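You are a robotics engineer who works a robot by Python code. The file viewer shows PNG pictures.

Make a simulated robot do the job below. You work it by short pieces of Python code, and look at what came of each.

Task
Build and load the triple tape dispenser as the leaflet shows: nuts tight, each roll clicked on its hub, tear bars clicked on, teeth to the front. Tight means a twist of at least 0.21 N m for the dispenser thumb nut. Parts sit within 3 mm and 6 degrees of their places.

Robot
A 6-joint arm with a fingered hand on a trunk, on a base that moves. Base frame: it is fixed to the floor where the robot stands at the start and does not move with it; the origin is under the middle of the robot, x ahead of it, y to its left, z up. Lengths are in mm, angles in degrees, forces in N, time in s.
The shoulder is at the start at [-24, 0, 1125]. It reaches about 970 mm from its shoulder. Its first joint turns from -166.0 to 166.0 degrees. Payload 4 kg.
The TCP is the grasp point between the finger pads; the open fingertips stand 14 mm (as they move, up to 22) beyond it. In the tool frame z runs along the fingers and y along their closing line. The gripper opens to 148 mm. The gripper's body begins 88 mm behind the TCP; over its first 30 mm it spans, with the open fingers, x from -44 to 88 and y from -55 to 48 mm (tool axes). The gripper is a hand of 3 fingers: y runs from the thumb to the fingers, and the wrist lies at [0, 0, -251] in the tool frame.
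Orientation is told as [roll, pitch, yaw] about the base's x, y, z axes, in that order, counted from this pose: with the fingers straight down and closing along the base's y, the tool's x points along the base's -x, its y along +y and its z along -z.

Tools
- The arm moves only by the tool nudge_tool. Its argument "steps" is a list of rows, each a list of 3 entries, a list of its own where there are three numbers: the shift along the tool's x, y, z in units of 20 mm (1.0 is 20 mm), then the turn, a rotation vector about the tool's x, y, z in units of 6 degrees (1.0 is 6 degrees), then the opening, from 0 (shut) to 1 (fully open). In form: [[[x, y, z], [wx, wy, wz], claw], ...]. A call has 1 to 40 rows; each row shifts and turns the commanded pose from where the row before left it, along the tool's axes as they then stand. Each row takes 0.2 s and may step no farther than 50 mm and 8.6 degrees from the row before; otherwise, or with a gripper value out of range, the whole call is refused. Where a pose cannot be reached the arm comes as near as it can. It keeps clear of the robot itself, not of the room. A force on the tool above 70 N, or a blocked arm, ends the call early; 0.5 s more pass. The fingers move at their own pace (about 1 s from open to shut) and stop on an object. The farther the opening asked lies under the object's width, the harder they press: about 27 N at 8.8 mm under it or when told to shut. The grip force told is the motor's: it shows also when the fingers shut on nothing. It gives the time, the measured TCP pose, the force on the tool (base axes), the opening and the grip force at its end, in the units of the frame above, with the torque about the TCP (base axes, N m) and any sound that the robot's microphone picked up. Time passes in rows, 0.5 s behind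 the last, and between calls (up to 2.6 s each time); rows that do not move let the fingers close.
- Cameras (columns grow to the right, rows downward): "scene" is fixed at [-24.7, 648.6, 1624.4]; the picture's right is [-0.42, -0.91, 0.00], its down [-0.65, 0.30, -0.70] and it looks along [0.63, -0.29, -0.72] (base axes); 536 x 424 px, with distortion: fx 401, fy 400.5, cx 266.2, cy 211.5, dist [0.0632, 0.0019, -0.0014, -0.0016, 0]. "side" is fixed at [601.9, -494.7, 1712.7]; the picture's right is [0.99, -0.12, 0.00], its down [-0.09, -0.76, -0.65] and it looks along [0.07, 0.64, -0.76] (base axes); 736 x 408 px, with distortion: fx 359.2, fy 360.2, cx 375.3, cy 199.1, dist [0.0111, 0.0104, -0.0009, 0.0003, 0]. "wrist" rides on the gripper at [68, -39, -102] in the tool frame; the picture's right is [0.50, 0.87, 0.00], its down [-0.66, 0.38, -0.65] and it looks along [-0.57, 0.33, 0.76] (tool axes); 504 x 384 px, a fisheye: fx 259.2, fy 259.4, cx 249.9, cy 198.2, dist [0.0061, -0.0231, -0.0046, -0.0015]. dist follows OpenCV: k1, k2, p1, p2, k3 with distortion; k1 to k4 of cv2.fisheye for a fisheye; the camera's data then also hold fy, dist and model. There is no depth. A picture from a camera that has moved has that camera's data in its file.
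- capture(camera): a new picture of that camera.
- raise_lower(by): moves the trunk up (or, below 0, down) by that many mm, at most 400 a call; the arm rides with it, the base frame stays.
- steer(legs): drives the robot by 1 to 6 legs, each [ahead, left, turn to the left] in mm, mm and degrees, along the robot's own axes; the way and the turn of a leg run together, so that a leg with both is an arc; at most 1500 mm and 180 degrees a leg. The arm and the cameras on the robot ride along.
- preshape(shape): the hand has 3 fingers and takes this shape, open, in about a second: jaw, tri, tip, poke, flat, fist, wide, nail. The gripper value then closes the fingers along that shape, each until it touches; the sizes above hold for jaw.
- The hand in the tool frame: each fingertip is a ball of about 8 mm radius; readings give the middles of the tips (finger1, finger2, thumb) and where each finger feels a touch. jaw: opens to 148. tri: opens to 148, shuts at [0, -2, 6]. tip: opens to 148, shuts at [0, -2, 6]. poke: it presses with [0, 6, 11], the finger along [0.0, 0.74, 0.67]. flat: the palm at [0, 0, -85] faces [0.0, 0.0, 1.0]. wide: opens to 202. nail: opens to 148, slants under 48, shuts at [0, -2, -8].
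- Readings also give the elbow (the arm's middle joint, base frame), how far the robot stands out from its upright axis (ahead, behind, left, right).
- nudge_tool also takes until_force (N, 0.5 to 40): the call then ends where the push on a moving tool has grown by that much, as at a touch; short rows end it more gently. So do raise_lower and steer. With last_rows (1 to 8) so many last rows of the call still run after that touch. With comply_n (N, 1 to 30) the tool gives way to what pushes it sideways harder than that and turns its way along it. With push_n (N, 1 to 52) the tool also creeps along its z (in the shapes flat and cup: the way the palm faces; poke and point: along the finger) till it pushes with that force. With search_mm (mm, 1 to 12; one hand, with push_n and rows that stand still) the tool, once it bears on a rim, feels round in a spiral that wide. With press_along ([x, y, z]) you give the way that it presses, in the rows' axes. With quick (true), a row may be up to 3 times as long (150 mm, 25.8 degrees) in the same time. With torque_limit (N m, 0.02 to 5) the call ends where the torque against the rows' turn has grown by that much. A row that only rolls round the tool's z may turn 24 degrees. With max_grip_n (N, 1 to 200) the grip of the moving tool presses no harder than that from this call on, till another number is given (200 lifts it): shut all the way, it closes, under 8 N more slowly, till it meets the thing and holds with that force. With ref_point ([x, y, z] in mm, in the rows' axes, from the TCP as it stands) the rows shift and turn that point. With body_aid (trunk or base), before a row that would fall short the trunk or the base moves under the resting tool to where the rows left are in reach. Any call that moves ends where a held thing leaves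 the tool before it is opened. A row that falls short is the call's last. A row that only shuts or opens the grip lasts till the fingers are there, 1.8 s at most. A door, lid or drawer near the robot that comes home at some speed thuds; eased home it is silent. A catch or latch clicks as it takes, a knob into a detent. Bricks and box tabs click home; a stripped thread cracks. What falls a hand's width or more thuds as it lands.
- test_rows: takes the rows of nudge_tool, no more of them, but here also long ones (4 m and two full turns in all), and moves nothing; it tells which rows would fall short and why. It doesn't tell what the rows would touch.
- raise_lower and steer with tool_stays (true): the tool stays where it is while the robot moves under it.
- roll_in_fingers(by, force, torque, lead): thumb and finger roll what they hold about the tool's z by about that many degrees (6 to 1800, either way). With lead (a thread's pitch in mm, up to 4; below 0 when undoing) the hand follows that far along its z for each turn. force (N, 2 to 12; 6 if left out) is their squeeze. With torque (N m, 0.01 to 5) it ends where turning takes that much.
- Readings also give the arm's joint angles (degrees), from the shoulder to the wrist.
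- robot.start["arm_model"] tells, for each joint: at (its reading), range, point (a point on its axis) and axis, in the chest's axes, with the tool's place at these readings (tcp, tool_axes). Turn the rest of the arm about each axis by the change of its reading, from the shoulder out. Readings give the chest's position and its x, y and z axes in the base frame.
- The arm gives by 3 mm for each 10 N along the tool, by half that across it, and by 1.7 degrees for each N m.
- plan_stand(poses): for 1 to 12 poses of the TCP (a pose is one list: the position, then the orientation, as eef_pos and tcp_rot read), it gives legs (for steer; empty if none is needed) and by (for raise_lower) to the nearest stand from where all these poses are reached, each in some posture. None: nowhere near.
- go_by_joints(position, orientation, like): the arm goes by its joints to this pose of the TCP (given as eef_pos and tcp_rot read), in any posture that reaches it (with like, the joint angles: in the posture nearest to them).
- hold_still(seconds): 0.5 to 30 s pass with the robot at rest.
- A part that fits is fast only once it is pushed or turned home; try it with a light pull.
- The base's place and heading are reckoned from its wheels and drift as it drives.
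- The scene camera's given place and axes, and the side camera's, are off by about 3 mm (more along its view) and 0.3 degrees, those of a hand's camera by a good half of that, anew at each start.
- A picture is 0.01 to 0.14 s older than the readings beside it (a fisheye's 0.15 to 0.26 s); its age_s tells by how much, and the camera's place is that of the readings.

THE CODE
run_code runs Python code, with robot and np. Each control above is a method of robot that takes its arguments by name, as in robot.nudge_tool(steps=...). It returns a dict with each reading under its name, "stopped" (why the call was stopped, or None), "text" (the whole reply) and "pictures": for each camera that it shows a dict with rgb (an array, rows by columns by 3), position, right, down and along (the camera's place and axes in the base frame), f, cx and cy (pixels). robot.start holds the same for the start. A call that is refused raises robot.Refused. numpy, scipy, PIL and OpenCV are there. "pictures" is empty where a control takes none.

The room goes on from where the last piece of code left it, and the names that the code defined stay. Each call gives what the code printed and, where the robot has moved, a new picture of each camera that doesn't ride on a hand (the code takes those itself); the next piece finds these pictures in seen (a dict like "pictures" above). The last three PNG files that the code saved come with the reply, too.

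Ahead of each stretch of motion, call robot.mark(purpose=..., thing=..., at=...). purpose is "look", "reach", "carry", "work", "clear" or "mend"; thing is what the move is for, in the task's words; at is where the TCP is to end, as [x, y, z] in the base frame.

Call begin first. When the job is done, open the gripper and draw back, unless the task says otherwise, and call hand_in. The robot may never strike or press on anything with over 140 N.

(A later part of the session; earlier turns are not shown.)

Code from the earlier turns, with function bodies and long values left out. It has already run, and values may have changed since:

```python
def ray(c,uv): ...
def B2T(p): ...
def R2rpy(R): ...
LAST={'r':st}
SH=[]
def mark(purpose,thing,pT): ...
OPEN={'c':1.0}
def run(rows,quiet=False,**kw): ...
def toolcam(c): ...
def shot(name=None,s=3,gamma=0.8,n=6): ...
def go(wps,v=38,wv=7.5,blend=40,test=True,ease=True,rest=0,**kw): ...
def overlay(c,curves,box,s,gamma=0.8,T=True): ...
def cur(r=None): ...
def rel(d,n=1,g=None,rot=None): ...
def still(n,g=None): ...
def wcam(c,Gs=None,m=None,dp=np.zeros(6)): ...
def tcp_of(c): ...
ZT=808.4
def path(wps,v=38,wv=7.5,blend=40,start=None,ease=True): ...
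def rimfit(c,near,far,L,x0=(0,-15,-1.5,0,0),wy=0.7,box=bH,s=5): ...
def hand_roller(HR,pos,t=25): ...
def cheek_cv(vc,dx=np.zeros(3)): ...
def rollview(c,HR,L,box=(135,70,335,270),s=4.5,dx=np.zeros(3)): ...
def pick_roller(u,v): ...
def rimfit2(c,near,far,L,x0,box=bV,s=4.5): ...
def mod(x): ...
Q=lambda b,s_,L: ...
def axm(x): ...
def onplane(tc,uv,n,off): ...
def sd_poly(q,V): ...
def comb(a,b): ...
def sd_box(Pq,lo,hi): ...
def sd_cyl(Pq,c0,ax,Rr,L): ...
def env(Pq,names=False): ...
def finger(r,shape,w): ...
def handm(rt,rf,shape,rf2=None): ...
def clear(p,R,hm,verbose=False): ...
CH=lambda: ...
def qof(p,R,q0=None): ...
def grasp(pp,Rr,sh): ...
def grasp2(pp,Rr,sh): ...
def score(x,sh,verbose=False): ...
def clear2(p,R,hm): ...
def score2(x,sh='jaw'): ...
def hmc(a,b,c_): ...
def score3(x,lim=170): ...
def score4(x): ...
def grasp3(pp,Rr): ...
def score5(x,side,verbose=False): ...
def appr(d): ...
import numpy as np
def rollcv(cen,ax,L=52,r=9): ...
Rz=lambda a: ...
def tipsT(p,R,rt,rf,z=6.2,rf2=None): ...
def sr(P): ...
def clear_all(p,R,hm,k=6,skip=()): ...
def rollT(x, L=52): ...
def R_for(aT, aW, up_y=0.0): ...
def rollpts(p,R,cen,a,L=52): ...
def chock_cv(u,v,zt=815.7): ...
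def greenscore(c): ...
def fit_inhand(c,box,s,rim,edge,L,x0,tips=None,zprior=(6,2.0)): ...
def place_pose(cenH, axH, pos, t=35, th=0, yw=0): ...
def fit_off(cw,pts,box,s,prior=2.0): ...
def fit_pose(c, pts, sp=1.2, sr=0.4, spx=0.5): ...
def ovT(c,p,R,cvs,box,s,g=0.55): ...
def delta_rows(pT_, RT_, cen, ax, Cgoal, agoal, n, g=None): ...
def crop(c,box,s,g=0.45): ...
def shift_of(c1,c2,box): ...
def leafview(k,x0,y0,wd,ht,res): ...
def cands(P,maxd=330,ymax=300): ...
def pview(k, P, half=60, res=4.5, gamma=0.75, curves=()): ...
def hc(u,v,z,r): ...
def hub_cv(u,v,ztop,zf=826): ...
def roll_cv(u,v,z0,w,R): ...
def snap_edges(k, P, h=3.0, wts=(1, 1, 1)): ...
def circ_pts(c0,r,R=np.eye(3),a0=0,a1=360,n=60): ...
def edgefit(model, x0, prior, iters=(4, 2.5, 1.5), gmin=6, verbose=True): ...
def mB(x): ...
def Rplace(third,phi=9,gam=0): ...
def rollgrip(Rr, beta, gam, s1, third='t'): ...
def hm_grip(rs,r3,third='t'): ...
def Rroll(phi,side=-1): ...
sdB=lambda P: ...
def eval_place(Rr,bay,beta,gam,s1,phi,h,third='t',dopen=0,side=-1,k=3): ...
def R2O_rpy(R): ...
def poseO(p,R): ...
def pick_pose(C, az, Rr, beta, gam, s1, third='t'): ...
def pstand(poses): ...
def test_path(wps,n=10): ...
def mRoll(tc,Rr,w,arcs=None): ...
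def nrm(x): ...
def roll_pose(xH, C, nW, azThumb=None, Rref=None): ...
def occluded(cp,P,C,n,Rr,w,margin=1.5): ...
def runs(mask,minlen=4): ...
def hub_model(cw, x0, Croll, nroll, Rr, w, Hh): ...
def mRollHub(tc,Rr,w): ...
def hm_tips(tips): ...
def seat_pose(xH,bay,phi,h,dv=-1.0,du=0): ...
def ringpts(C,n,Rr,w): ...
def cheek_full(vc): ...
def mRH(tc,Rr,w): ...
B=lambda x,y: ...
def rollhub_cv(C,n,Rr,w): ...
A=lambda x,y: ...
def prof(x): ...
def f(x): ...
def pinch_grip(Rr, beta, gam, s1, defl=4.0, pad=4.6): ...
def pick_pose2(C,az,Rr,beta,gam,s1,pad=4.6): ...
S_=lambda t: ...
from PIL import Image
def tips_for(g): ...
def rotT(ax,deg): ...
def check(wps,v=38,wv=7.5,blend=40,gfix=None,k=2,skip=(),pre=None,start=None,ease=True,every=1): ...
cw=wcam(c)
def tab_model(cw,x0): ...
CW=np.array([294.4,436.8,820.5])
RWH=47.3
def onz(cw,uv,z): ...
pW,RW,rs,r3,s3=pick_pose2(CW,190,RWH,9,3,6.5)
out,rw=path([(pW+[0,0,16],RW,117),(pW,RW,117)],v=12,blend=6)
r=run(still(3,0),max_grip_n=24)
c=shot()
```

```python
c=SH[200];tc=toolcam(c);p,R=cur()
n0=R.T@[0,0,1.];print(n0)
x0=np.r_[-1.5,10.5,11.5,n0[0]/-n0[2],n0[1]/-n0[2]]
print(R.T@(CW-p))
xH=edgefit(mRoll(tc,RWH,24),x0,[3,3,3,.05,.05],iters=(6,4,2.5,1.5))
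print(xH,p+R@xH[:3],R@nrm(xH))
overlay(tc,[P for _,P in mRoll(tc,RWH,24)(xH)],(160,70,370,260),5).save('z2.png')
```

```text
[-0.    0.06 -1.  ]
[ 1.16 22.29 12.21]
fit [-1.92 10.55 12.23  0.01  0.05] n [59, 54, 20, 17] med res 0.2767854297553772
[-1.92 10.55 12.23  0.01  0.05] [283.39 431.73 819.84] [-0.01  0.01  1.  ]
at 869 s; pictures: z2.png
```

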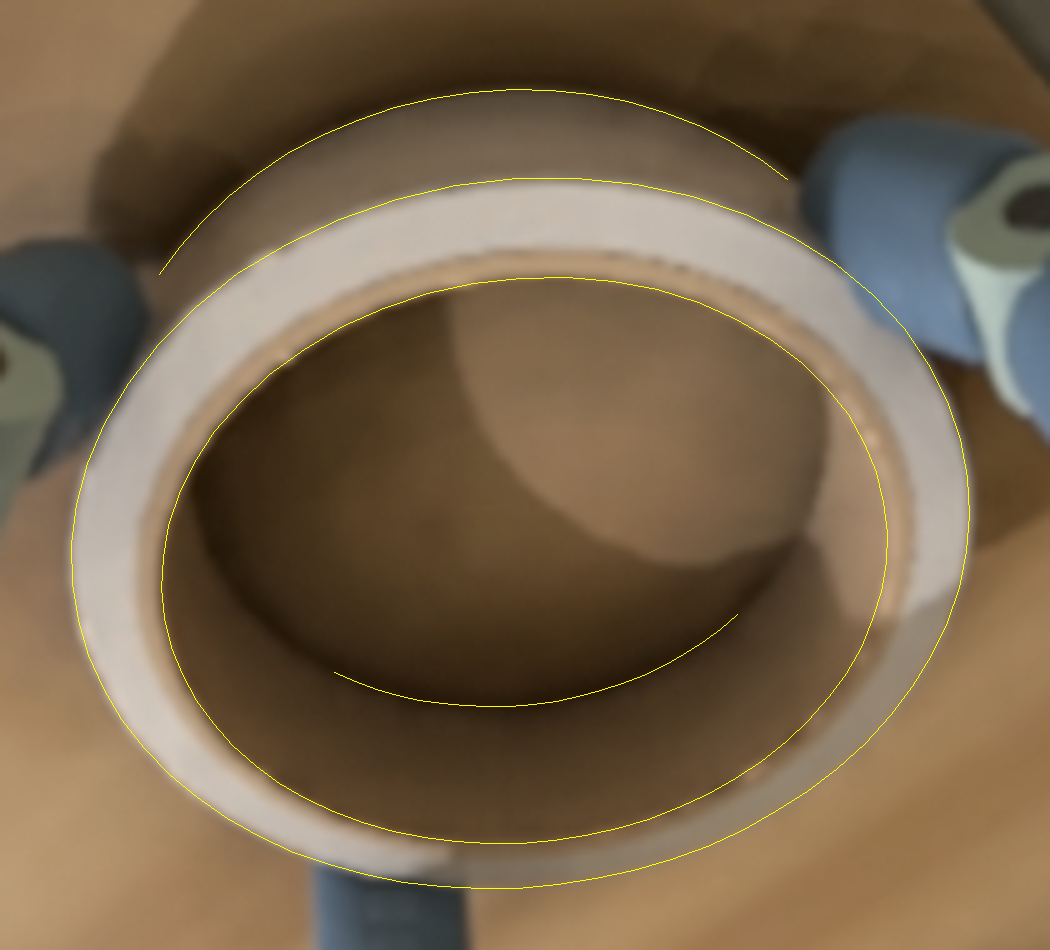

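```python
for gam,beta,s1 in [(21,-12,7),(24,-12,7),(21,-6,7),(21,-18,7),(25,-16,7),(21,0,7)]:
    xP,tp,r_=pinch_grip(RWH,beta,gam,s1);tp[2]=[0,-50,6]
    print('gam',gam,'beta',beta,'xP',xP.round(2),'r',round(r_,1))
    for h in (30,20,15,10,5):
        p_,R_=seat_pose(xP,'L',0,h,dv=-1)
        print('   h',h,np.round(qof(p_,R_,[42,65,77,48,109,29])[0],0),clear_all(p_,R_,hm_tips(tp),3))
```

```text
gam 21 beta -12 xP [ 0.   32.88 16.4   0.    0.38] r 58.6
   h 30 [38. 46. 99. 48. 92. 19.] [(9.7, 'a4', 'brown'), (9.7, 'b4', 'brown'), (21.8, 'palm', 'brown')]
   h 20 [38. 47. 99. 48. 91. 19.] [(3.8, 'a4', 'brown'), (3.8, 'b4', 'brown'), (17.3, 'palm', 'brown')]
   h 15 [38. 48. 98. 48. 91. 18.] [(1.2, 'a4', 'brown'), (1.2, 'b4', 'brown'), (15.9, 'palm', 'brown')]
   h 10 [37. 48. 98. 48. 90. 18.] [(-1.0, 'a4', 'brown'), (-1.0, 'b4', 'brown'), (14.7, 'palm', 'brown')]
   h 5 [37. 49. 98. 48. 90. 18.] [(-2.9, 'a4', 'brown'), (-2.9, 'b4', 'brown'), (13.8, 'palm', 'brown')]
gam 24 beta -12 xP [ 0.   32.32 16.78  0.    0.45] r 58.6
   h 30 [ 37.  44. 100.  48.  89.  20.] [(10.4, 'a4', 'brown'), (10.4, 'b4', 'brown'), (23.6, 'palm', 'brown')]
   h 20 [ 37.  45. 100.  48.  88.  19.] [(4.4, 'a4', 'brown'), (4.4, 'b4', 'brown'), (17.8, 'palm', 'brown')]
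   h 15 [ 37.  46. 100.  48.  88.  19.] [(1.8, 'a4', 'brown'), (1.8, 'b4', 'brown'), (15.7, 'palm', 'brown')]
   h 10 [ 37.  47. 100.  48.  88.  18.] [(-0.5, 'a4', 'brown'), (-0.5, 'b4', 'brown'), (14.2, 'palm', 'brown')]
   h 5 [37. 47. 99. 48. 87. 18.] [(-2.4, 'a4', 'brown'), (-2.4, 'b4', 'brown'), (12.8, 'palm', 'brown')]
gam 21 beta -6 xP [ 0.   28.36 14.48  0.    0.38] r 59.6
   h 30 [38. 47. 99. 48. 91. 19.] [(6.9, 'a4', 'brown'), (6.9, 'b4', 'brown'), (19.2, 'palm', 'brown')]
   h 20 [37. 48. 98. 48. 91. 18.] [(1.6, 'a4', 'brown'), (1.6, 'b4', 'brown'), (15.8, 'palm', 'brown')]
   h 15 [37. 48. 98. 48. 90. 18.] [(-0.7, 'a4', 'brown'), (-0.7, 'b4', 'brown'), (14.5, 'palm', 'brown')]
   h 10 [37. 49. 98. 48. 90. 18.] [(-2.5, 'a4', 'brown'), (-2.5, 'b4', 'brown'), (13.7, 'palm', 'brown')]
   h 5 [37. 50. 98. 48. 90. 17.] [(-4.0, 'a4', 'brown'), (-4.0, 'b4', 'brown'), (10.9, 'palm', 'brown')]
gam 21 beta -18 xP [ 0.   36.96 18.28  0.    0.38] r 57.0
   h 30 [38. 45. 99. 48. 92. 19.] [(12.3, 'a4', 'brown'), (12.3, 'b4', 'brown'), (24.7, 'palm', 'brown')]
   h 20 [38. 47. 99. 48. 91. 19.] [(5.9, 'a4', 'brown'), (5.9, 'b4', 'brown'), (19.3, 'palm', 'brown')]
   h 15 [38. 47. 99. 48. 91. 19.] [(3.1, 'a4', 'brown'), (3.1, 'b4', 'brown'), (17.4, 'palm', 'brown')]
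   h 10 [38. 48. 98. 48. 91. 18.] [(0.5, 'a4', 'brown'), (0.5, 'b4', 'brown'), (16.1, 'palm', 'brown')]
   h 5 [37. 49. 98. 48. 90. 18.] [(-1.7, 'a4', 'brown'), (-1.7, 'b4', 'brown'), (14.8, 'palm', 'brown')]
gam 25 beta -16 xP [ 0.   34.81 18.39  0.    0.47] r 57.6
   h 30 [ 37.  43. 101.  47.  88.  20.] [(12.3, 'a3', 'brown'), (12.3, 'b3', 'brown'), (26.6, 'palm', 'brown')]
   h 20 [ 37.  44. 101.  47.  88.  19.] [(6.1, 'a4', 'brown'), (6.1, 'b4', 'brown'), (20.0, 'palm', 'brown')]
   h 15 [ 37.  45. 100.  47.  87.  19.] [(3.3, 'a4', 'brown'), (3.3, 'b4', 'brown'), (17.3, 'palm', 'brown')]
   h 10 [ 37.  46. 100.  47.  87.  19.] [(0.8, 'a4', 'brown'), (0.8, 'b4', 'brown'), (15.2, 'palm', 'brown')]
   h 5 [ 37.  46. 100.  48.  87.  19.] [(-1.4, 'a4', 'brown'), (-1.4, 'b4', 'brown'), (13.7, 'palm', 'brown')]
gam 21 beta 0 xP [ 0.   23.46 12.54  0.    0.38] r 59.9
   h 30 [38. 47. 99. 48. 91. 19.] [(4.0, 'a4', 'brown'), (4.0, 'b4', 'brown'), (17.0, 'palm', 'brown')]
   h 20 [37. 49. 98. 48. 90. 18.] [(-0.7, 'a4', 'brown'), (-0.7, 'b4', 'brown'), (14.4, 'palm', 'brown')]
   h 15 [37. 49. 98. 48. 90. 18.] [(-2.5, 'a4', 'brown'), (-2.5, 'b4', 'brown'), (13.6, 'palm', 'brown')]
   h 10 [37. 50. 98. 48. 90. 17.] [(-4.0, 'a4', 'brown'), (-4.0, 'b4', 'brown'), (10.7, 'b1', 'cheek33')]
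   h 5 [37. 50. 97. 48. 89. 17.] [(-5.6, 'a12', 'brown'), (-5.6, 'b12', 'brown'), (6.1, 'b1', 'cheek33')]
at 869 s; pictures: none, as the robot has not moved
```

```python
HUBL=np.array([-73.5,440.6]);p,R=cur()
Rref=Rz(-10)@R
pHov,RHov=roll_pose(xH,[*HUBL,888],[0,0,1],Rref=Rref)
print(pHov,R2rpy(RHov))
tips=LAST['r']['fingertips']
wps=[(p+[-4,0,30],R,0),(p+[-70,2,72],R,0),(pHov+[50,0,14],RHov,0),(pHov,RHov,0)]
out,rw=path(wps,v=36,blend=30)
q=None
for o in out:
    q=qof(o[0],o[1],q)[0];print(np.round(o[0]+o[1]@xH[:3]),np.round(R2rpy(o[1])),np.round(q))
print(robot.test_rows(steps=rw)['text'].split('\n')[0])
```

```text
[-84.64 442.46 899.7 ] [  2.83   0.32 -89.99]
[281. 432. 837.] [  3.  -0. -80.] [-26.  64.  45.  -5.  61.  15.]
[263. 432. 860.] [  3.  -0. -80.] [-27.  58.  53.  -5.  59.  17.]
[233. 433. 879.] [  3.  -0. -80.] [-28.  51.  64.  -5.  55.  18.]
[203. 434. 891.] [  3.  -0. -80.] [-29.  46.  73.  -6.  52.  21.]
[171. 435. 894.] [  3.  -0. -82.] [-31.  42.  81.  -7.  48.  24.]
[137. 436. 895.] [  3.   0. -83.] [-33.  38.  89.  -8.  44.  28.]
[104. 437. 897.] [  3.   0. -85.] [-34.  35.  95.  -8.  41.  33.]
[ 71. 438. 898.] [  3.   0. -86.] [-37.  32. 102. -10.  38.  37.]
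[ 38. 439. 899.] [  3.   0. -87.] [-39.  29. 107. -11.  36.  42.]
[  4. 440. 901.] [  3.   0. -89.] [-41.  26. 113. -12.  33.  48.]
[-29. 440. 899.] [  3.   0. -90.] [-44.  24. 118. -14.  31.  53.]
[-61. 441. 892.] [  3.   0. -90.] [-47.  23. 122. -16.  28.  58.]
[-74. 441. 888.] [  3.   0. -90.] [-48.  23. 124. -17.  26.  61.]
every row is in reach
at 869 s; pictures: scene, side
```

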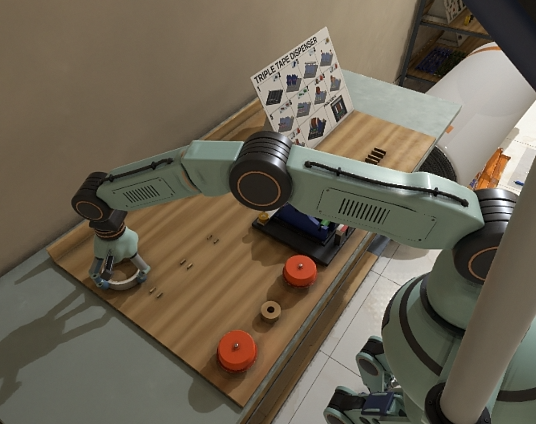

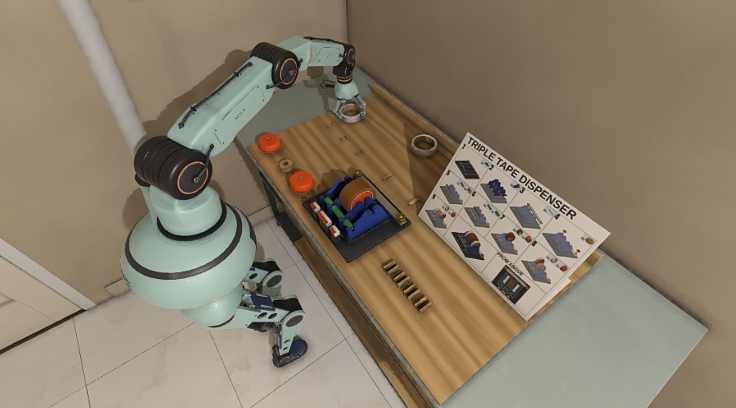

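```python
def pinch_pose(C,az,Rr,beta,gam,s1,defl=0.0):
    xP,tp,r_=pinch_grip(Rr,beta,gam,s1,defl)
    n=nrm(xP);t=np.array([0,-1.,0]);t=t-(t@n)*n;t/=np.linalg.norm(t);M=np.c_[np.cross(t,n),t,n]
    tw=np.array([np.cos(np.radians(az)),np.sin(np.radians(az)),0]);W=np.c_[np.cross(tw,[0,0,1.]),tw,[0,0,1.]]
    R=W@M.T;return np.array(C,float)-R@xP[:3],R,xP,r_
for az in (160,170,180,190,200):
    p_,R_,xP,r_=pinch_pose([*HUBL,841.5],az,RWH,-12,21,7)
    print(az,p_.round(1),R2rpy(R_).round(1),qof(p_,R_,[-48,23,124,-17,26,61])[0].round(0))
    for rt in (66,60,55,50,45): print('    thumb',rt,(p_+R_@[0,-rt,6]).round(1))
```

```text
160 [-111.4  454.4  843.6] [  21.    0. -110.] [-63.  34. 128. -70.  29. 147.]
    thumb 66 [-167.3  474.7  814.3]
    thumb 60 [-162.   472.8  816.5]
    thumb 55 [-157.6  471.2  818.3]
    thumb 50 [-153.2  469.6  820.1]
    thumb 45 [-148.8  468.   821.9]
170 [-113.2  447.6  843.6] [  21.    0. -100.] [-62.  32. 132. -83.  26. 149.]
    thumb 66 [-171.8  457.9  814.3]
    thumb 60 [-166.2  457.   816.5]
    thumb 55 [-161.6  456.1  818.3]
    thumb 50 [-157.   455.3  820.1]
    thumb 45 [-152.4  454.5  821.9]
180 [-113.8  440.6  843.6] [ 21.   0. -90.] [-60.  31. 136. -97.  24. 151.]
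    thumb 66 [-173.3  440.6  814.3]
    thumb 60 [-167.7  440.6  816.5]
    thumb 55 [-163.   440.6  818.3]
    thumb 50 [-158.3  440.6  820.1]
    thumb 45 [-153.7  440.6  821.9]
190 [-113.2  433.6  843.6] [ 21.   0. -80.] [ -58.   30.  139. -112.   23.  155.]
    thumb 66 [-171.8  423.3  814.3]
    thumb 60 [-166.2  424.2  816.5]
    thumb 55 [-161.6  425.1  818.3]
    thumb 50 [-157.   425.9  820.1]
    thumb 45 [-152.4  426.7  821.9]
200 [-111.4  426.8  843.6] [ 21.   0. -70.] [ -54.   29.  142. -128.   21.  158.]
    thumb 66 [-167.3  406.5  814.3]
    thumb 60 [-162.   408.4  816.5]
    thumb 55 [-157.6  410.   818.3]
    thumb 50 [-153.2  411.6  820.1]
    thumb 45 [-148.8  413.2  821.9]
at 869 s; pictures: none, as the robot has not moved
```

```python
p,R=cur();Rref=Rz(-25)@R
pHov,RHov=roll_pose(xH,[*HUBL,889],[0,0,1],Rref=Rref)
mark('carry','white tape roll',pHov-[0,0,47])
wps=[(p+[-4,0,30],R,0),(p+[-70,2,72],R,0),(pHov+[50,0,14],RHov,0),(pHov,RHov,0)]
r=go(wps,v=36,blend=30,rest=2)
c=shot();print(cur()[0]-pHov)
Image.fromarray(c['rgb']).resize((1008,768),Image.BICUBIC).save('z2.png')
```

```text
t 872.1 T pos [-83.  444.2 900.8] rpy [   2.5    0.1 -104.9] F(T) [ 0.1 -0.6  0.6] M(T) [ 0.03  0.03 -0.03] w 79.0 grip 24.0 stop: None
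   tips [[48.0, 19.0, 6.4], [-50.6, 21.4, 6.1], [0.1, -39.4, 4.7]] q [-48.7, 23.5, 0.0, 122.9, -16.7, 28.2, 75.7] {'mean force': [0.07, -0.11, -0.6], 'touch': [[43.6, 18.0, 6.6], [-47.3, 18.4, 6.0], [-1.2, -35.6, 5.6]], "joints allow a turn about the tool's z of": [90.0, -250.0], 'stops so far': 1}
shot 201 6 cam [268.5 601.3 999.6]
[ 0.75 -1.04  0.13]
at 872 s; pictures: scene, side, z2.png
```

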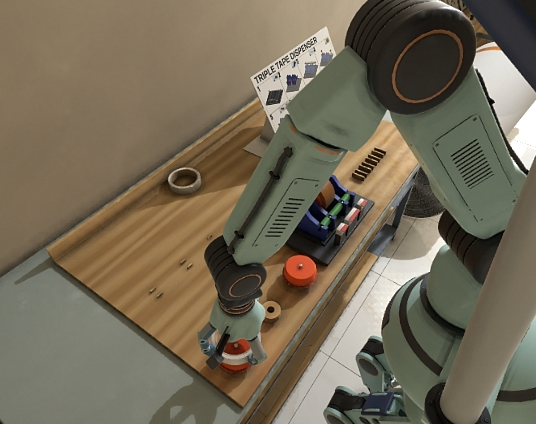

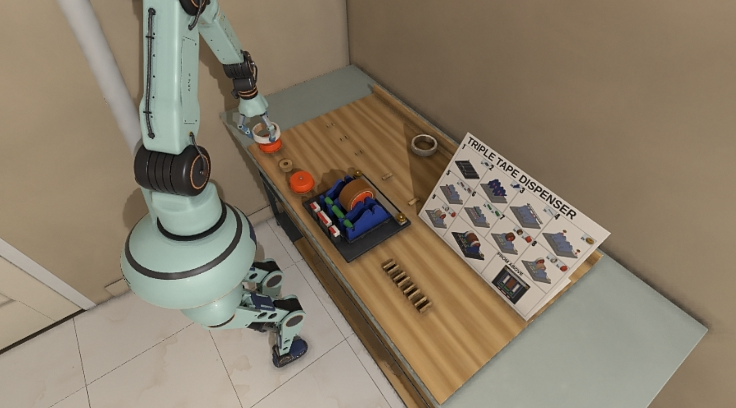

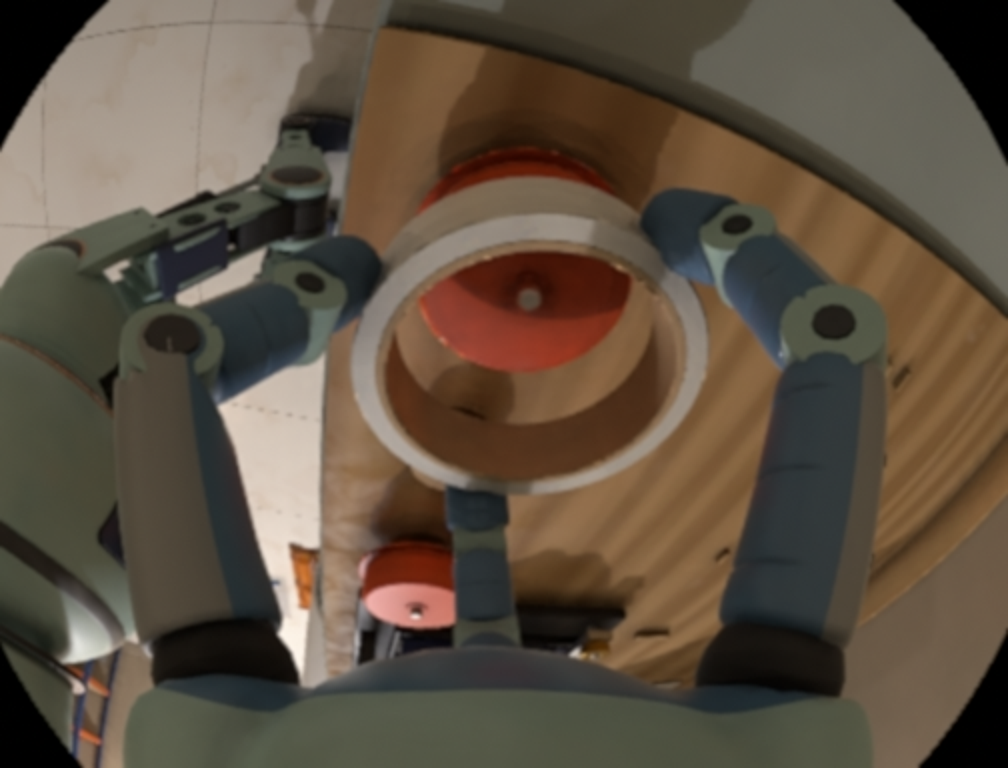

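```python
c=SH[201];tc=toolcam(c);cw=wcam(c);pc,Rc=tcp_of(c)
xH=edgefit(mRoll(tc,RWH,24),xH,[3,3,3,.05,.05],iters=(4,2.5,1.5))
Cr=pc+Rc@xH[:3];nr=Rc@nrm(xH);print(Cr,nr)
x0=[*HUBL,853.5]
mh=hub_model(cw,x0,Cr,nr,RWH,24,24)
xh=edgefit(mh,x0,[4,4,2],iters=(5,4,2.5,1.5))
overlay(cw,[P for _,P in mh(xh)],(180,60,350,200),6.5).save('z2.png')
```

```text
fit [-1.84 10.96 12.19  0.    0.04] n [51, 51, 20, 18] med res 0.34227767094632394
[-72.24 439.14 888.71] [ 0. -0.  1.]
fit [-71.3  440.95 853.95] n [44, 68, 11] med res 0.24091677169425985
at 872 s; pictures: z2.png
```

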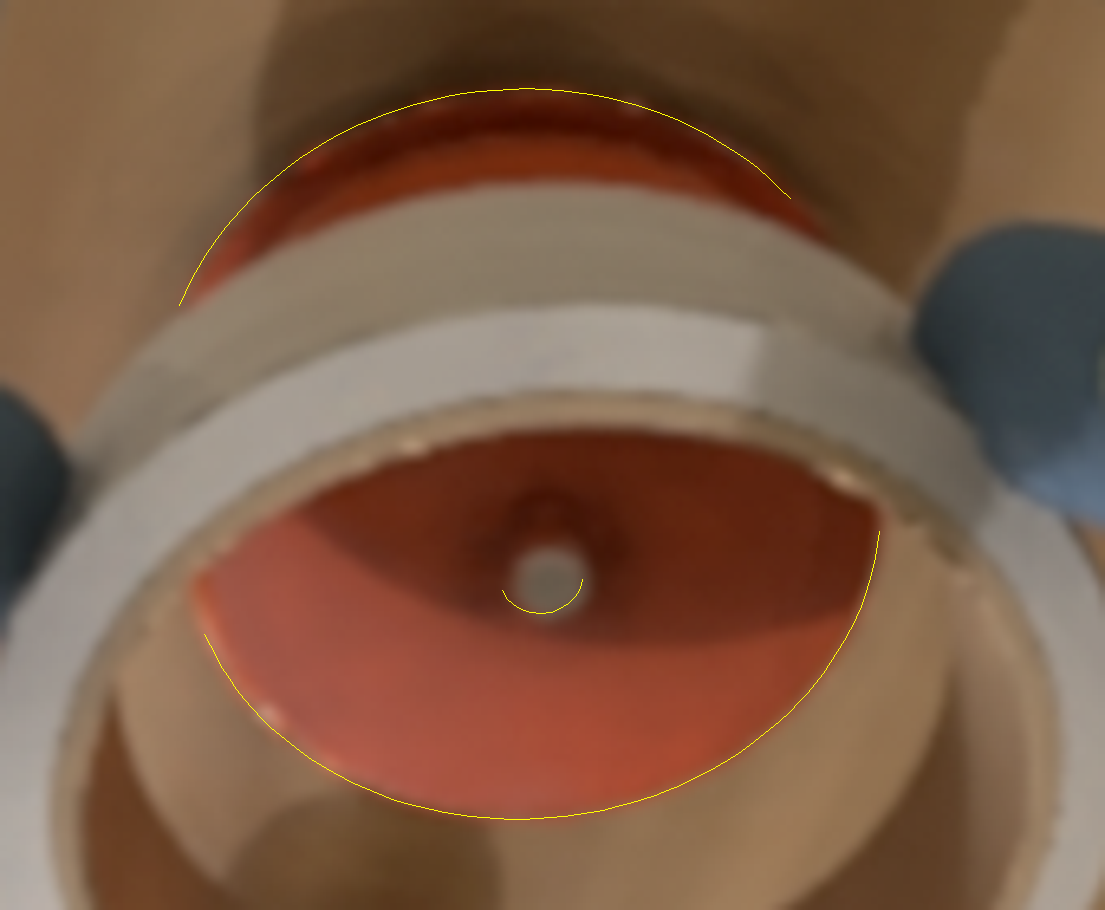

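```python
HUBL=np.array([-71.1,440.9])
rw1,pn,Rn=delta_rows(pc,Rc,xH[:3],nrm(xH),[*HUBL,870.5],[0,0,1.],3)
mark('work','white tape roll',pn-[0,0,29])
r=run(rw1+rel([0,0,-30],10),until_force=4)
c=shot();pc,Rc=tcp_of(c);print(pc+Rc@xH[:3]);print(r['text'])
Image.fromarray(c['rgb']).resize((1008,768),Image.BICUBIC).save('z2.png')
```

```text
t 875.6 T pos [-82.1 447.1 853.5] rpy [   2.8    0.3 -104.9] F(T) [ 0.5 -2.4 -0.5] M(T) [-0.09 -0.01 -0.03] w 78.6 grip 24.1 stop: stopped in row 13: the force on the tool changed by as much as was asked; the commanded pose now lies on the row's line, as far along as the tool got
   tips [[47.0, 20.0, 6.2], [-52.1, 21.9, 6.0], [0.1, -39.4, 4.7]] q [-48.3, 30.2, 0.0, 122.7, -21.8, 21.7, 80.8] {'touch': [[42.5, 19.2, 6.0], [-47.0, 20.3, 5.6], [-1.1, -34.5, 5.2]], "joints allow a turn about the tool's z of": [90.0, -250.0], 'heard': 'snap', 'stops so far': 1, 'stopped in row 13': "the force on the tool changed by as much as was asked; the commanded pose now lies on the row's line, as far along as the tool got"}
shot 202 6 cam [266.9 603.7 954.1]
[-71.39 442.08 841.89]
time: 875.6
eef_pos: [325.9, 551.2, 853.0]
tcp_rot: [2.8, 0.3, -74.8]
wrist_force: [1.6, -1.8, -0.5]
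torque: [-0.07, -0.05, -0.03]
gripper_width: 78.6
finger_force: 24.1
shape: jaw
fingertips: [[47.0, 20.0, 6.2], [-52.1, 21.9, 6.0], [0.1, -39.4, 4.7]]
touch: [[42.5, 19.2, 6.0], [-47.0, 20.3, 5.6], [-1.1, -34.5, 5.2]]
joint angles: [-48.3, 30.2, 0.0, 122.7, -21.8, 21.7, 80.8]
elbow: [304.6, 380.1, 1408.4]
joints allow a turn about the tool's z of: [90.0, -250.0]
trunk travel left (down, up): [-275.0, 42.0]
robot x, y, heading: [237.8, 157.4, 27.8]
stands out: [318.0, 278.0, 410.0, 260.0]
chest position: [189.5, 133.0, 1130.5]
chest axes: [[0.8767, 0.4624, -0.1323], [-0.4665, 0.8845, 0.0002], [0.1171, 0.0616, 0.9912]]
heard: snap
stops so far: 1
stopped in row 13: the force on the tool changed by as much as was asked; the commanded pose now lies on the row's line, as far along as the tool got
at 876 s; pictures: scene, side, z2.png
```

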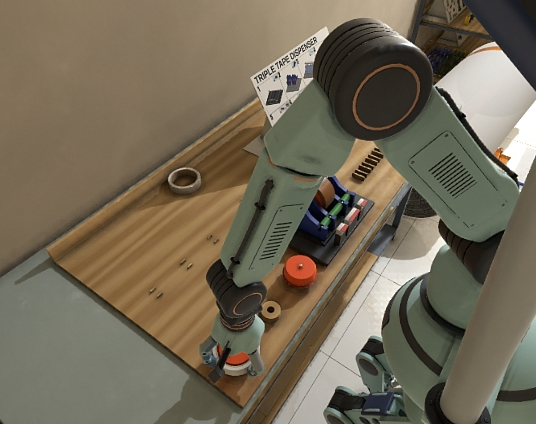

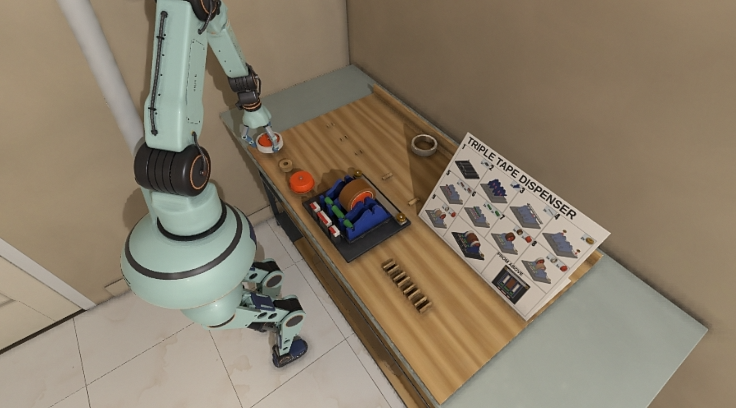

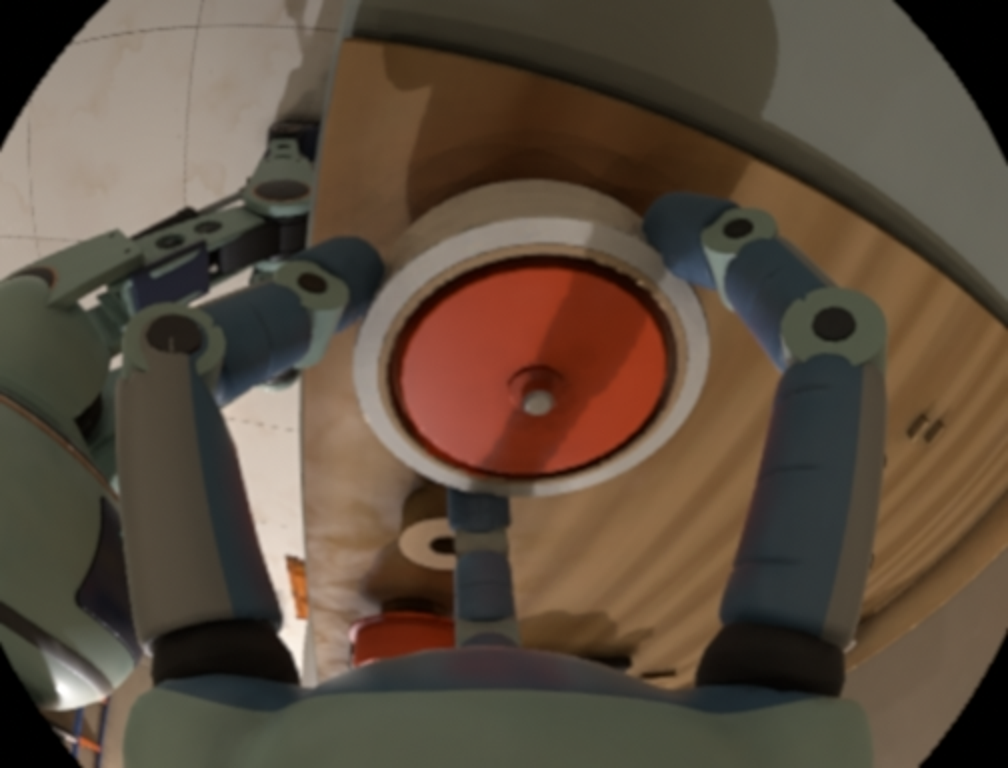

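```python
c=SH[202];tc=toolcam(c);cw=wcam(c);pc,Rc=tcp_of(c)
xH=edgefit(mRH(tc,RWH,24),xH,[3,3,3,.05,.05],iters=(4,2.5,1.5))
Cr=pc+Rc@xH[:3];nr=Rc@nrm(xH);print(Cr,nr,cur()[0]-pc)
print('board edge',[onz(cw,uv,ZT).round(1) for uv in [(170,25),(158,100),(151,200),(152,270)]])
ovT(c,pc,Rc,[[[-146,v,ZT] for v in range(250,520,10)],[[-160,v,ZT-8] for v in range(250,600,10)]],(100,0,380,300),3.6,g=0.7).save('z2.png')
```

```text
fit [-2.42 11.93 12.13 -0.    0.06] n [57, 19, 60, 19, 13] med res 0.3369656473676923
[-70.6  441.28 841.99] [ 0.   -0.01  1.  ] [-0.07  0.34 -0.06]
board edge [array([-139.8,  507.4,  808.4]), array([-140.2,  461.2,  808.4]), array([-141.4,  377.9,  808.4]), array([-142.8,  271.5,  808.4])]
at 876 s; pictures: z2.png
```

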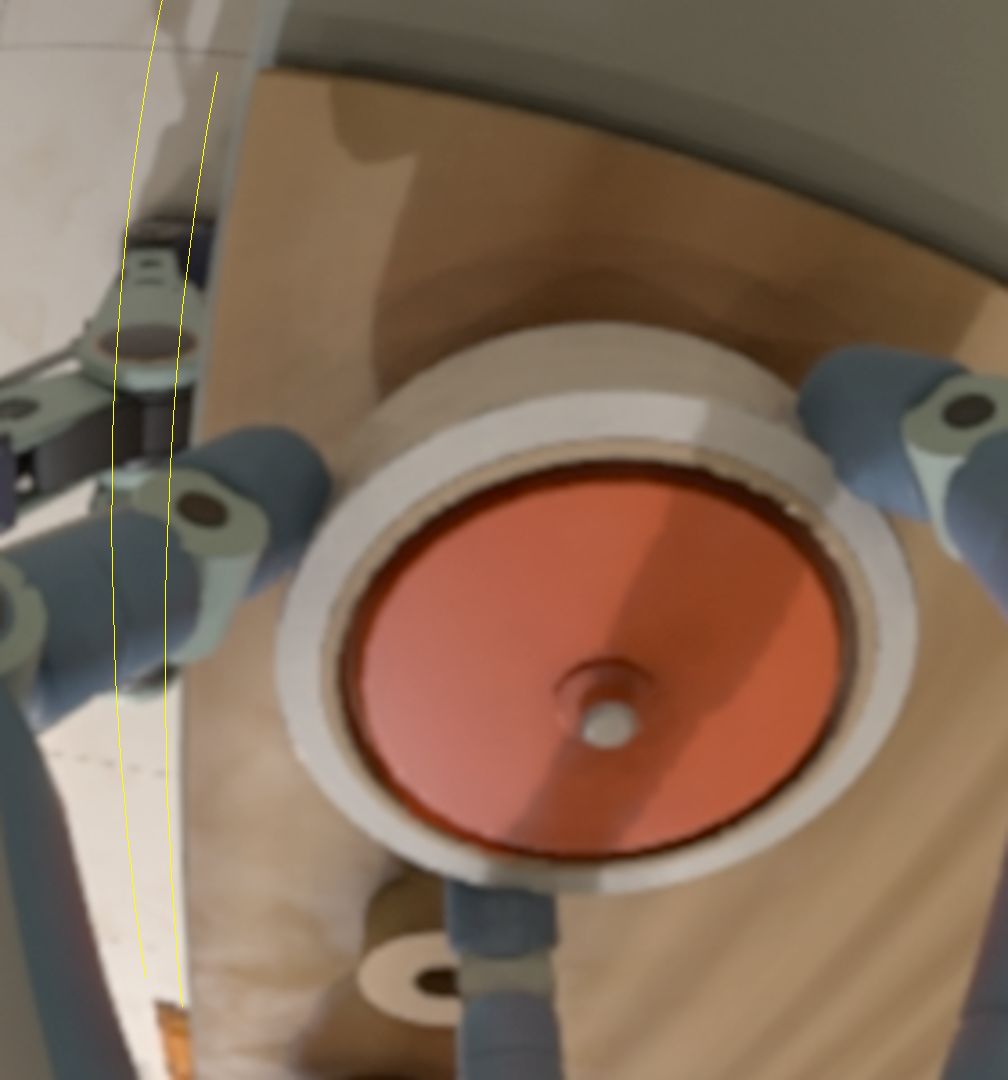

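```python
def hmin(beta,gam,s1,bay='L',phi=0,defl=4,thumb=-50):
    xP,tp,r_=pinch_grip(RWH,beta,gam,s1,defl);tp[2]=[0,thumb,6];hm=hm_tips(tp)
    for h in np.arange(30,-1,-1.):
        p_,R_=seat_pose(xP,bay,phi,h,dv=-1);cl=clear_all(p_,R_,hm,1)[0]
        if cl[0]<0: return h,cl
    return 0,cl
for beta in (-8,-12,-16):
    for gam in (18,22,25):
        print(beta,gam,[ (s1,)+hmin(beta,gam,s1) for s1 in (8,4,0,-4)])
```

```text
-8 18 [(8, np.float64(16.0), (-0.2, 'a4', 'brown')), (4, np.float64(13.0), (-0.4, 'a4', 'brown')), (0, np.float64(11.0), (-0.4, 'a5', 'brown')), (-4, np.float64(11.0), (-0.3, 'a13', 'brown'))]
-8 22 [(8, np.float64(14.0), (-0.4, 'a4', 'brown')), (4, np.float64(11.0), (-0.4, 'a4', 'brown')), (0, np.float64(9.0), (-0.4, 'a5', 'brown')), (-4, np.float64(6.0), (-0.2, 'a6', 'brown'))]
-8 25 [(8, np.float64(13.0), (-0.3, 'a4', 'brown')), (4, np.float64(10.0), (-0.2, 'a4', 'brown')), (0, np.float64(8.0), (-0.1, 'a5', 'brown')), (-4, np.float64(4.0), (-0.2, 'a6', 'brown'))]
-12 18 [(8, np.float64(13.0), (-0.3, 'a4', 'brown')), (4, np.float64(11.0), (-0.1, 'a4', 'brown')), (0, np.float64(9.0), (-0.2, 'a5', 'brown')), (-4, np.float64(8.0), (-0.2, 'a13', 'brown'))]
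-12 22 [(8, np.float64(12.0), (-0.1, 'a4', 'brown')), (4, np.float64(9.0), (-0.1, 'a4', 'brown')), (0, np.float64(7.0), (-0.1, 'a5', 'brown')), (-4, np.float64(3.0), (-0.3, 'a6', 'brown'))]
-12 25 [(8, np.float64(10.0), (-0.5, 'a4', 'brown')), (4, np.float64(7.0), (-0.3, 'a4', 'brown')), (0, np.float64(5.0), (-0.2, 'a5', 'brown')), (-4, np.float64(1.0), (-0.4, 'a6', 'brown'))]
-16 18 [(8, np.float64(11.0), (-0.2, 'a4', 'brown')), (4, np.float64(8.0), (-0.4, 'a4', 'brown')), (0, np.float64(6.0), (-0.4, 'a5', 'brown')), (-4, np.float64(5.0), (-0.2, 'a13', 'brown'))]
-16 22 [(8, np.float64(9.0), (-0.4, 'a4', 'brown')), (4, np.float64(6.0), (-0.4, 'a4', 'brown')), (0, np.float64(4.0), (-0.4, 'a5', 'brown')), (-4, np.float64(1.0), (-0.2, 'a6', 'brown'))]
-16 25 [(8, np.float64(8.0), (-0.3, 'a4', 'brown')), (4, np.float64(5.0), (-0.2, 'a4', 'brown')), (0, np.float64(3.0), (-0.1, 'a5', 'brown')), (-4, 0, (0.1, 'a6', 'brown'))]
at 876 s; pictures: none, as the robot has not moved
```

```python
for i in range(180,198):
    r_=SH[i]['r'];print(i,r_['finger_force'],r_['gripper_width'],r_['fingertips'])
def tabclear(p,R,tips):
    hm=hm_tips(tips);P=p+hm[0]@R.T
    d=np.minimum(sd_box(P,[-140.5,-900,790],[600,510,ZT]),sd_box(P,[-144,-900,760],[600,900,803]))-hm[1]
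    j=np.argmin(d);return round(float(d[j]),1),hm[2][j]
def rollclear(p,R,tips,C,n=[0,0,1.]):
    hm=hm_tips(tips);P=p+hm[0]@R.T
    d=sd_cyl(P,np.array(C,float),np.array(n,float),RWH,24)-hm[1];j=np.argmin(d);return round(float(d[j]),1),hm[2][j]
pP,RP,xP,r_=pinch_pose(Cr,177,RWH,-12,22,0)
print(pP,R2rpy(RP),qof(pP,RP)[0])
for rt in (70,60,55,50,45,40): print(rt,tabclear(pP,RP,[[52,30,6],[-52,30,6],[0,-rt,6]]),tabclear(pP,RP,[[52,30,6],[-52,30,6],[0,-rt,9]]))
```

```text
180 6.8 15.0 [[6.1, 1.9, 5.5], [-5.6, 1.5, 4.9], [-0.6, -22.5, 5.0]]
181 7.3 14.9 [[5.6, 2.8, 5.3], [-5.6, 1.5, 4.9], [-0.6, -22.5, 5.0]]
182 7.2 14.9 [[5.6, 2.8, 5.3], [-5.6, 1.5, 4.9], [-0.6, -22.5, 5.0]]
183 6.8 14.8 [[5.9, 2.3, 5.5], [-5.6, 1.5, 4.9], [-0.2, -22.0, 4.5]]
184 3.3 14.8 [[5.7, 0.6, 5.2], [-6.1, 0.5, 5.2], [0.9, -21.1, 3.8]]
185 0.0 3.2 [[6.0, 2.3, 6.8], [-6.3, 2.6, 7.3], [0.8, -15.5, 6.1]]
186 0.1 138.0 [[66.7, 37.8, 6.5], [-65.8, 37.8, 5.9], [0.0, -76.4, 5.7]]
187 12.4 105.2 [[54.5, 27.9, 5.5], [-57.2, 29.5, 6.8], [0.3, -49.1, 7.4]]
188 24.0 87.3 [[54.1, 22.1, 6.0], [-56.6, 25.4, 7.1], [0.0, -39.9, 4.9]]
189 23.8 87.4 [[53.5, 21.5, 5.7], [-57.0, 23.9, 6.3], [-0.3, -40.5, 5.4]]
190 24.3 85.8 [[54.5, 22.7, 5.6], [-55.4, 24.2, 6.3], [-0.3, -39.2, 5.7]]
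191 24.3 86.2 [[54.5, 22.7, 5.6], [-55.4, 24.2, 6.3], [-0.3, -39.2, 5.7]]
192 23.7 86.0 [[54.5, 22.7, 5.6], [-55.9, 25.0, 7.1], [-0.3, -39.2, 5.7]]
193 23.9 86.0 [[54.0, 20.3, 7.0], [-57.1, 23.1, 7.7], [0.0, -39.0, 6.1]]
194 23.7 85.9 [[52.8, 21.9, 6.5], [-57.1, 23.1, 7.7], [-0.5, -38.9, 5.1]]
195 23.9 86.4 [[54.5, 22.0, 5.5], [-55.6, 23.8, 7.0], [-0.5, -38.9, 5.1]]
196 24.3 86.4 [[54.5, 22.0, 5.5], [-55.6, 23.8, 7.0], [-0.5, -38.9, 5.1]]
197 0.1 128.0 [[62.0, 34.6, 6.5], [-62.4, 34.7, 6.8], [0.4, -70.1, 5.5]]
[-110.76  443.38  836.58] [ 22.   0. -93.] [-60.68  32.87 134.62 -95.76  25.8  154.32]
70 (21.4, 't0') (20.2, 't0')
60 (12.8, 't0') (11.1, 't0')
55 (9.1, 't0') (7.0, 't0')
50 (6.2, 't0') (3.7, 't0')
45 (3.3, 't0') (1.1, 't0')
40 (1.1, 't0') (-1.8, 't0')
at 876 s; pictures: none, as the robot has not moved
```

```python
Cg=np.array([-70.7,441.0,842.0])
pP,RP,xP,r_=pinch_pose(Cg,177,RWH,-12,22,0.5)
_g=OPEN['c'];OPEN['c']=122/148
out,rwP=path([(pP,RP,122)],v=10,wv=3.5);OPEN['c']=_g
q=None
for o in out:
    q=qof(o[0],o[1],q)[0];tp=[[59.7,34.5,6],[-59.7,34.5,6],[0,-70,6]]
    print(o[0].round(1),R2rpy(o[1]).round(1),q.round(0),tabclear(o[0],o[1],tp),rollclear(o[0],o[1],tp,Cg))
print(robot.test_rows(steps=rwP)['text'].split('\n')[0])
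```

```text
[-84.4 446.8 852.2] [   4.3    0.4 -104. ] [-49.  30. 124. -27.  21.  86.] (26.4, 't0') (4.9, 'b1')
[-88.5 446.2 849.8] [   7.1    0.6 -102.2] [-51.  30. 126. -38.  19.  97.] (22.9, 't0') (4.7, 'b2')
[-92.7 445.6 847.5] [   9.8    0.7 -100.5] [-53.  30. 128. -50.  19. 109.] (20.4, 't0') (4.3, 'b2')
[-96.8 445.  845.1] [ 12.6   0.6 -98.8] [-54.  30. 129. -63.  19. 121.] (19.4, 't0') (4.0, 'b2')
[-100.9  444.5  842.8] [ 15.4   0.6 -97.1] [-56.  31. 131. -75.  20. 133.] (19.1, 't0') (3.3, 'a2')
[-105.1  443.9  840.4] [ 18.1   0.4 -95.4] [-58.  32. 133. -85.  22. 143.] (19.3, 't0') (3.1, 'a2')
[-109.2  443.3  838. ] [ 20.9   0.1 -93.7] [-60.  32. 134. -93.  25. 151.] (20.7, 't0') (3.7, 'a2')
[-110.9  443.1  837.1] [ 22.   0. -93.] [-61.  33. 135. -96.  26. 154.] (21.5, 't0') (4.1, 'a2')
every row is in reach
at 876 s; pictures: scene, side
```

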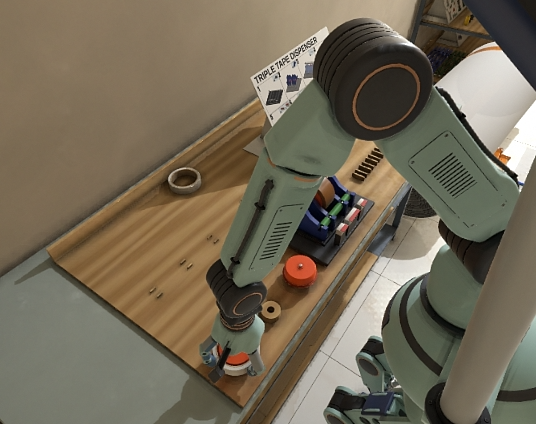

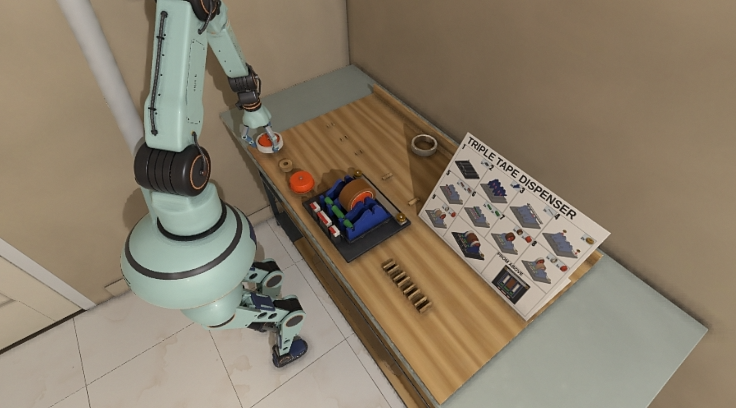

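```python
mark('reach','white tape roll on its hub',pP)
_g=OPEN['c'];OPEN['c']=128/148
out,rwP=path([(pP,RP,128)],v=10,wv=3.2);OPEN['c']=_g
r=run(still(1,128)+rwP+still(2,128))
c=shot();print(cur()[0]-pP)
Image.fromarray(c['rgb']).resize((1008,768),Image.BICUBIC).save('z2.png')
```

```text
t 879.2 T pos [-109.8  444.5  837.7] rpy [ 22.    0.5 -93. ] F(T) [ 0.1  0.  -0.1] M(T) [-0.01  0.    0.04] w 128.9 grip 0.0 stop: None
   tips [[63.7, 35.5, 6.3], [-61.9, 35.6, 6.3], [0.5, -71.1, 7.0]] q [-60.6, 32.6, 0.0, 134.6, -95.9, 25.6, 154.3] {'mean force': [-0.37, 0.43, 0.17], "joints allow a turn about the tool's z of": [20.0, -320.0], 'stops so far': 1}
shot 203 6 cam [206.3 560.3 917.4]
[1.03 1.35 0.65]
at 879 s; pictures: scene, side, z2.png
```

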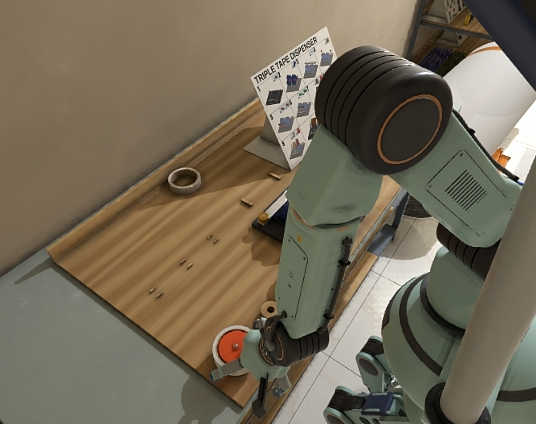

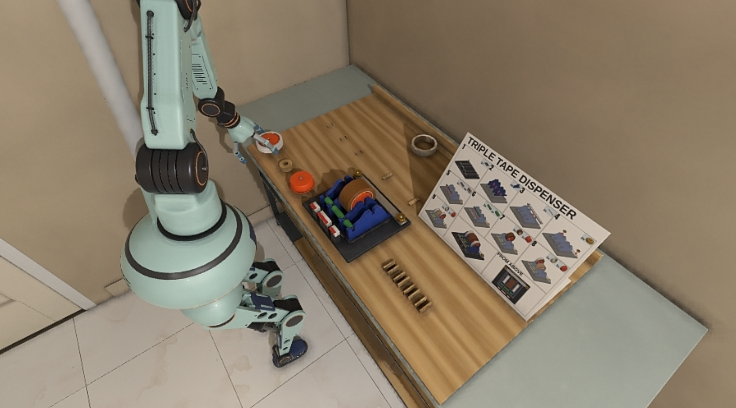

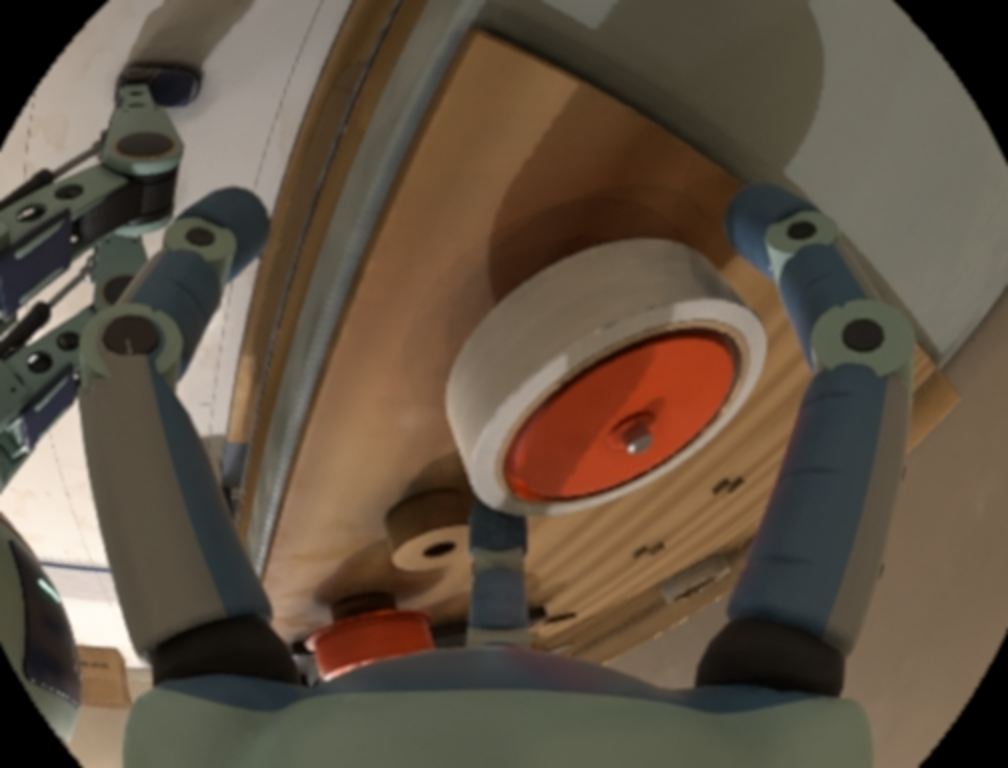

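```python
c=SH[203];tc=toolcam(c);cw=wcam(c);pc,Rc=tcp_of(c)
n0=Rc.T@[0,0,1.];x0=np.r_[Rc.T@(Cg-pc),n0[0]/-n0[2],n0[1]/-n0[2]];print(x0,xP)
xH=edgefit(mRH(tc,RWH,24),x0,[3,3,3,.05,.05],iters=(5,4,2.5,1.5))
print(pc+Rc@xH[:3],Rc@nrm(xH))
print('board edge',[onz(cw,uv,ZT).round(1) for uv in [(237,15),(197,95),(160,190),(132,290)]])
overlay(tc,[P for _,P in mRH(tc,RWH,24)(xH)],(210,100,400,270),5.5).save('z2.png')
```

```text
[-1.24 38.25 10.51  0.01  0.4 ] [ 0.   39.13 10.51  0.    0.4 ]
fit [-1.69 39.47 11.23  0.    0.39] n [56, 44, 50, 20, 15] med res 0.3111111836296803
[-69.32 440.48 841.78] [-0.01 -0.    1.  ]
board edge [array([-140.9,  510.7,  808.4]), array([-141.3,  468.6,  808.4]), array([-141.7,  402.9,  808.4]), array([-141.6,  247.7,  808.4])]
at 879 s; pictures: z2.png
```

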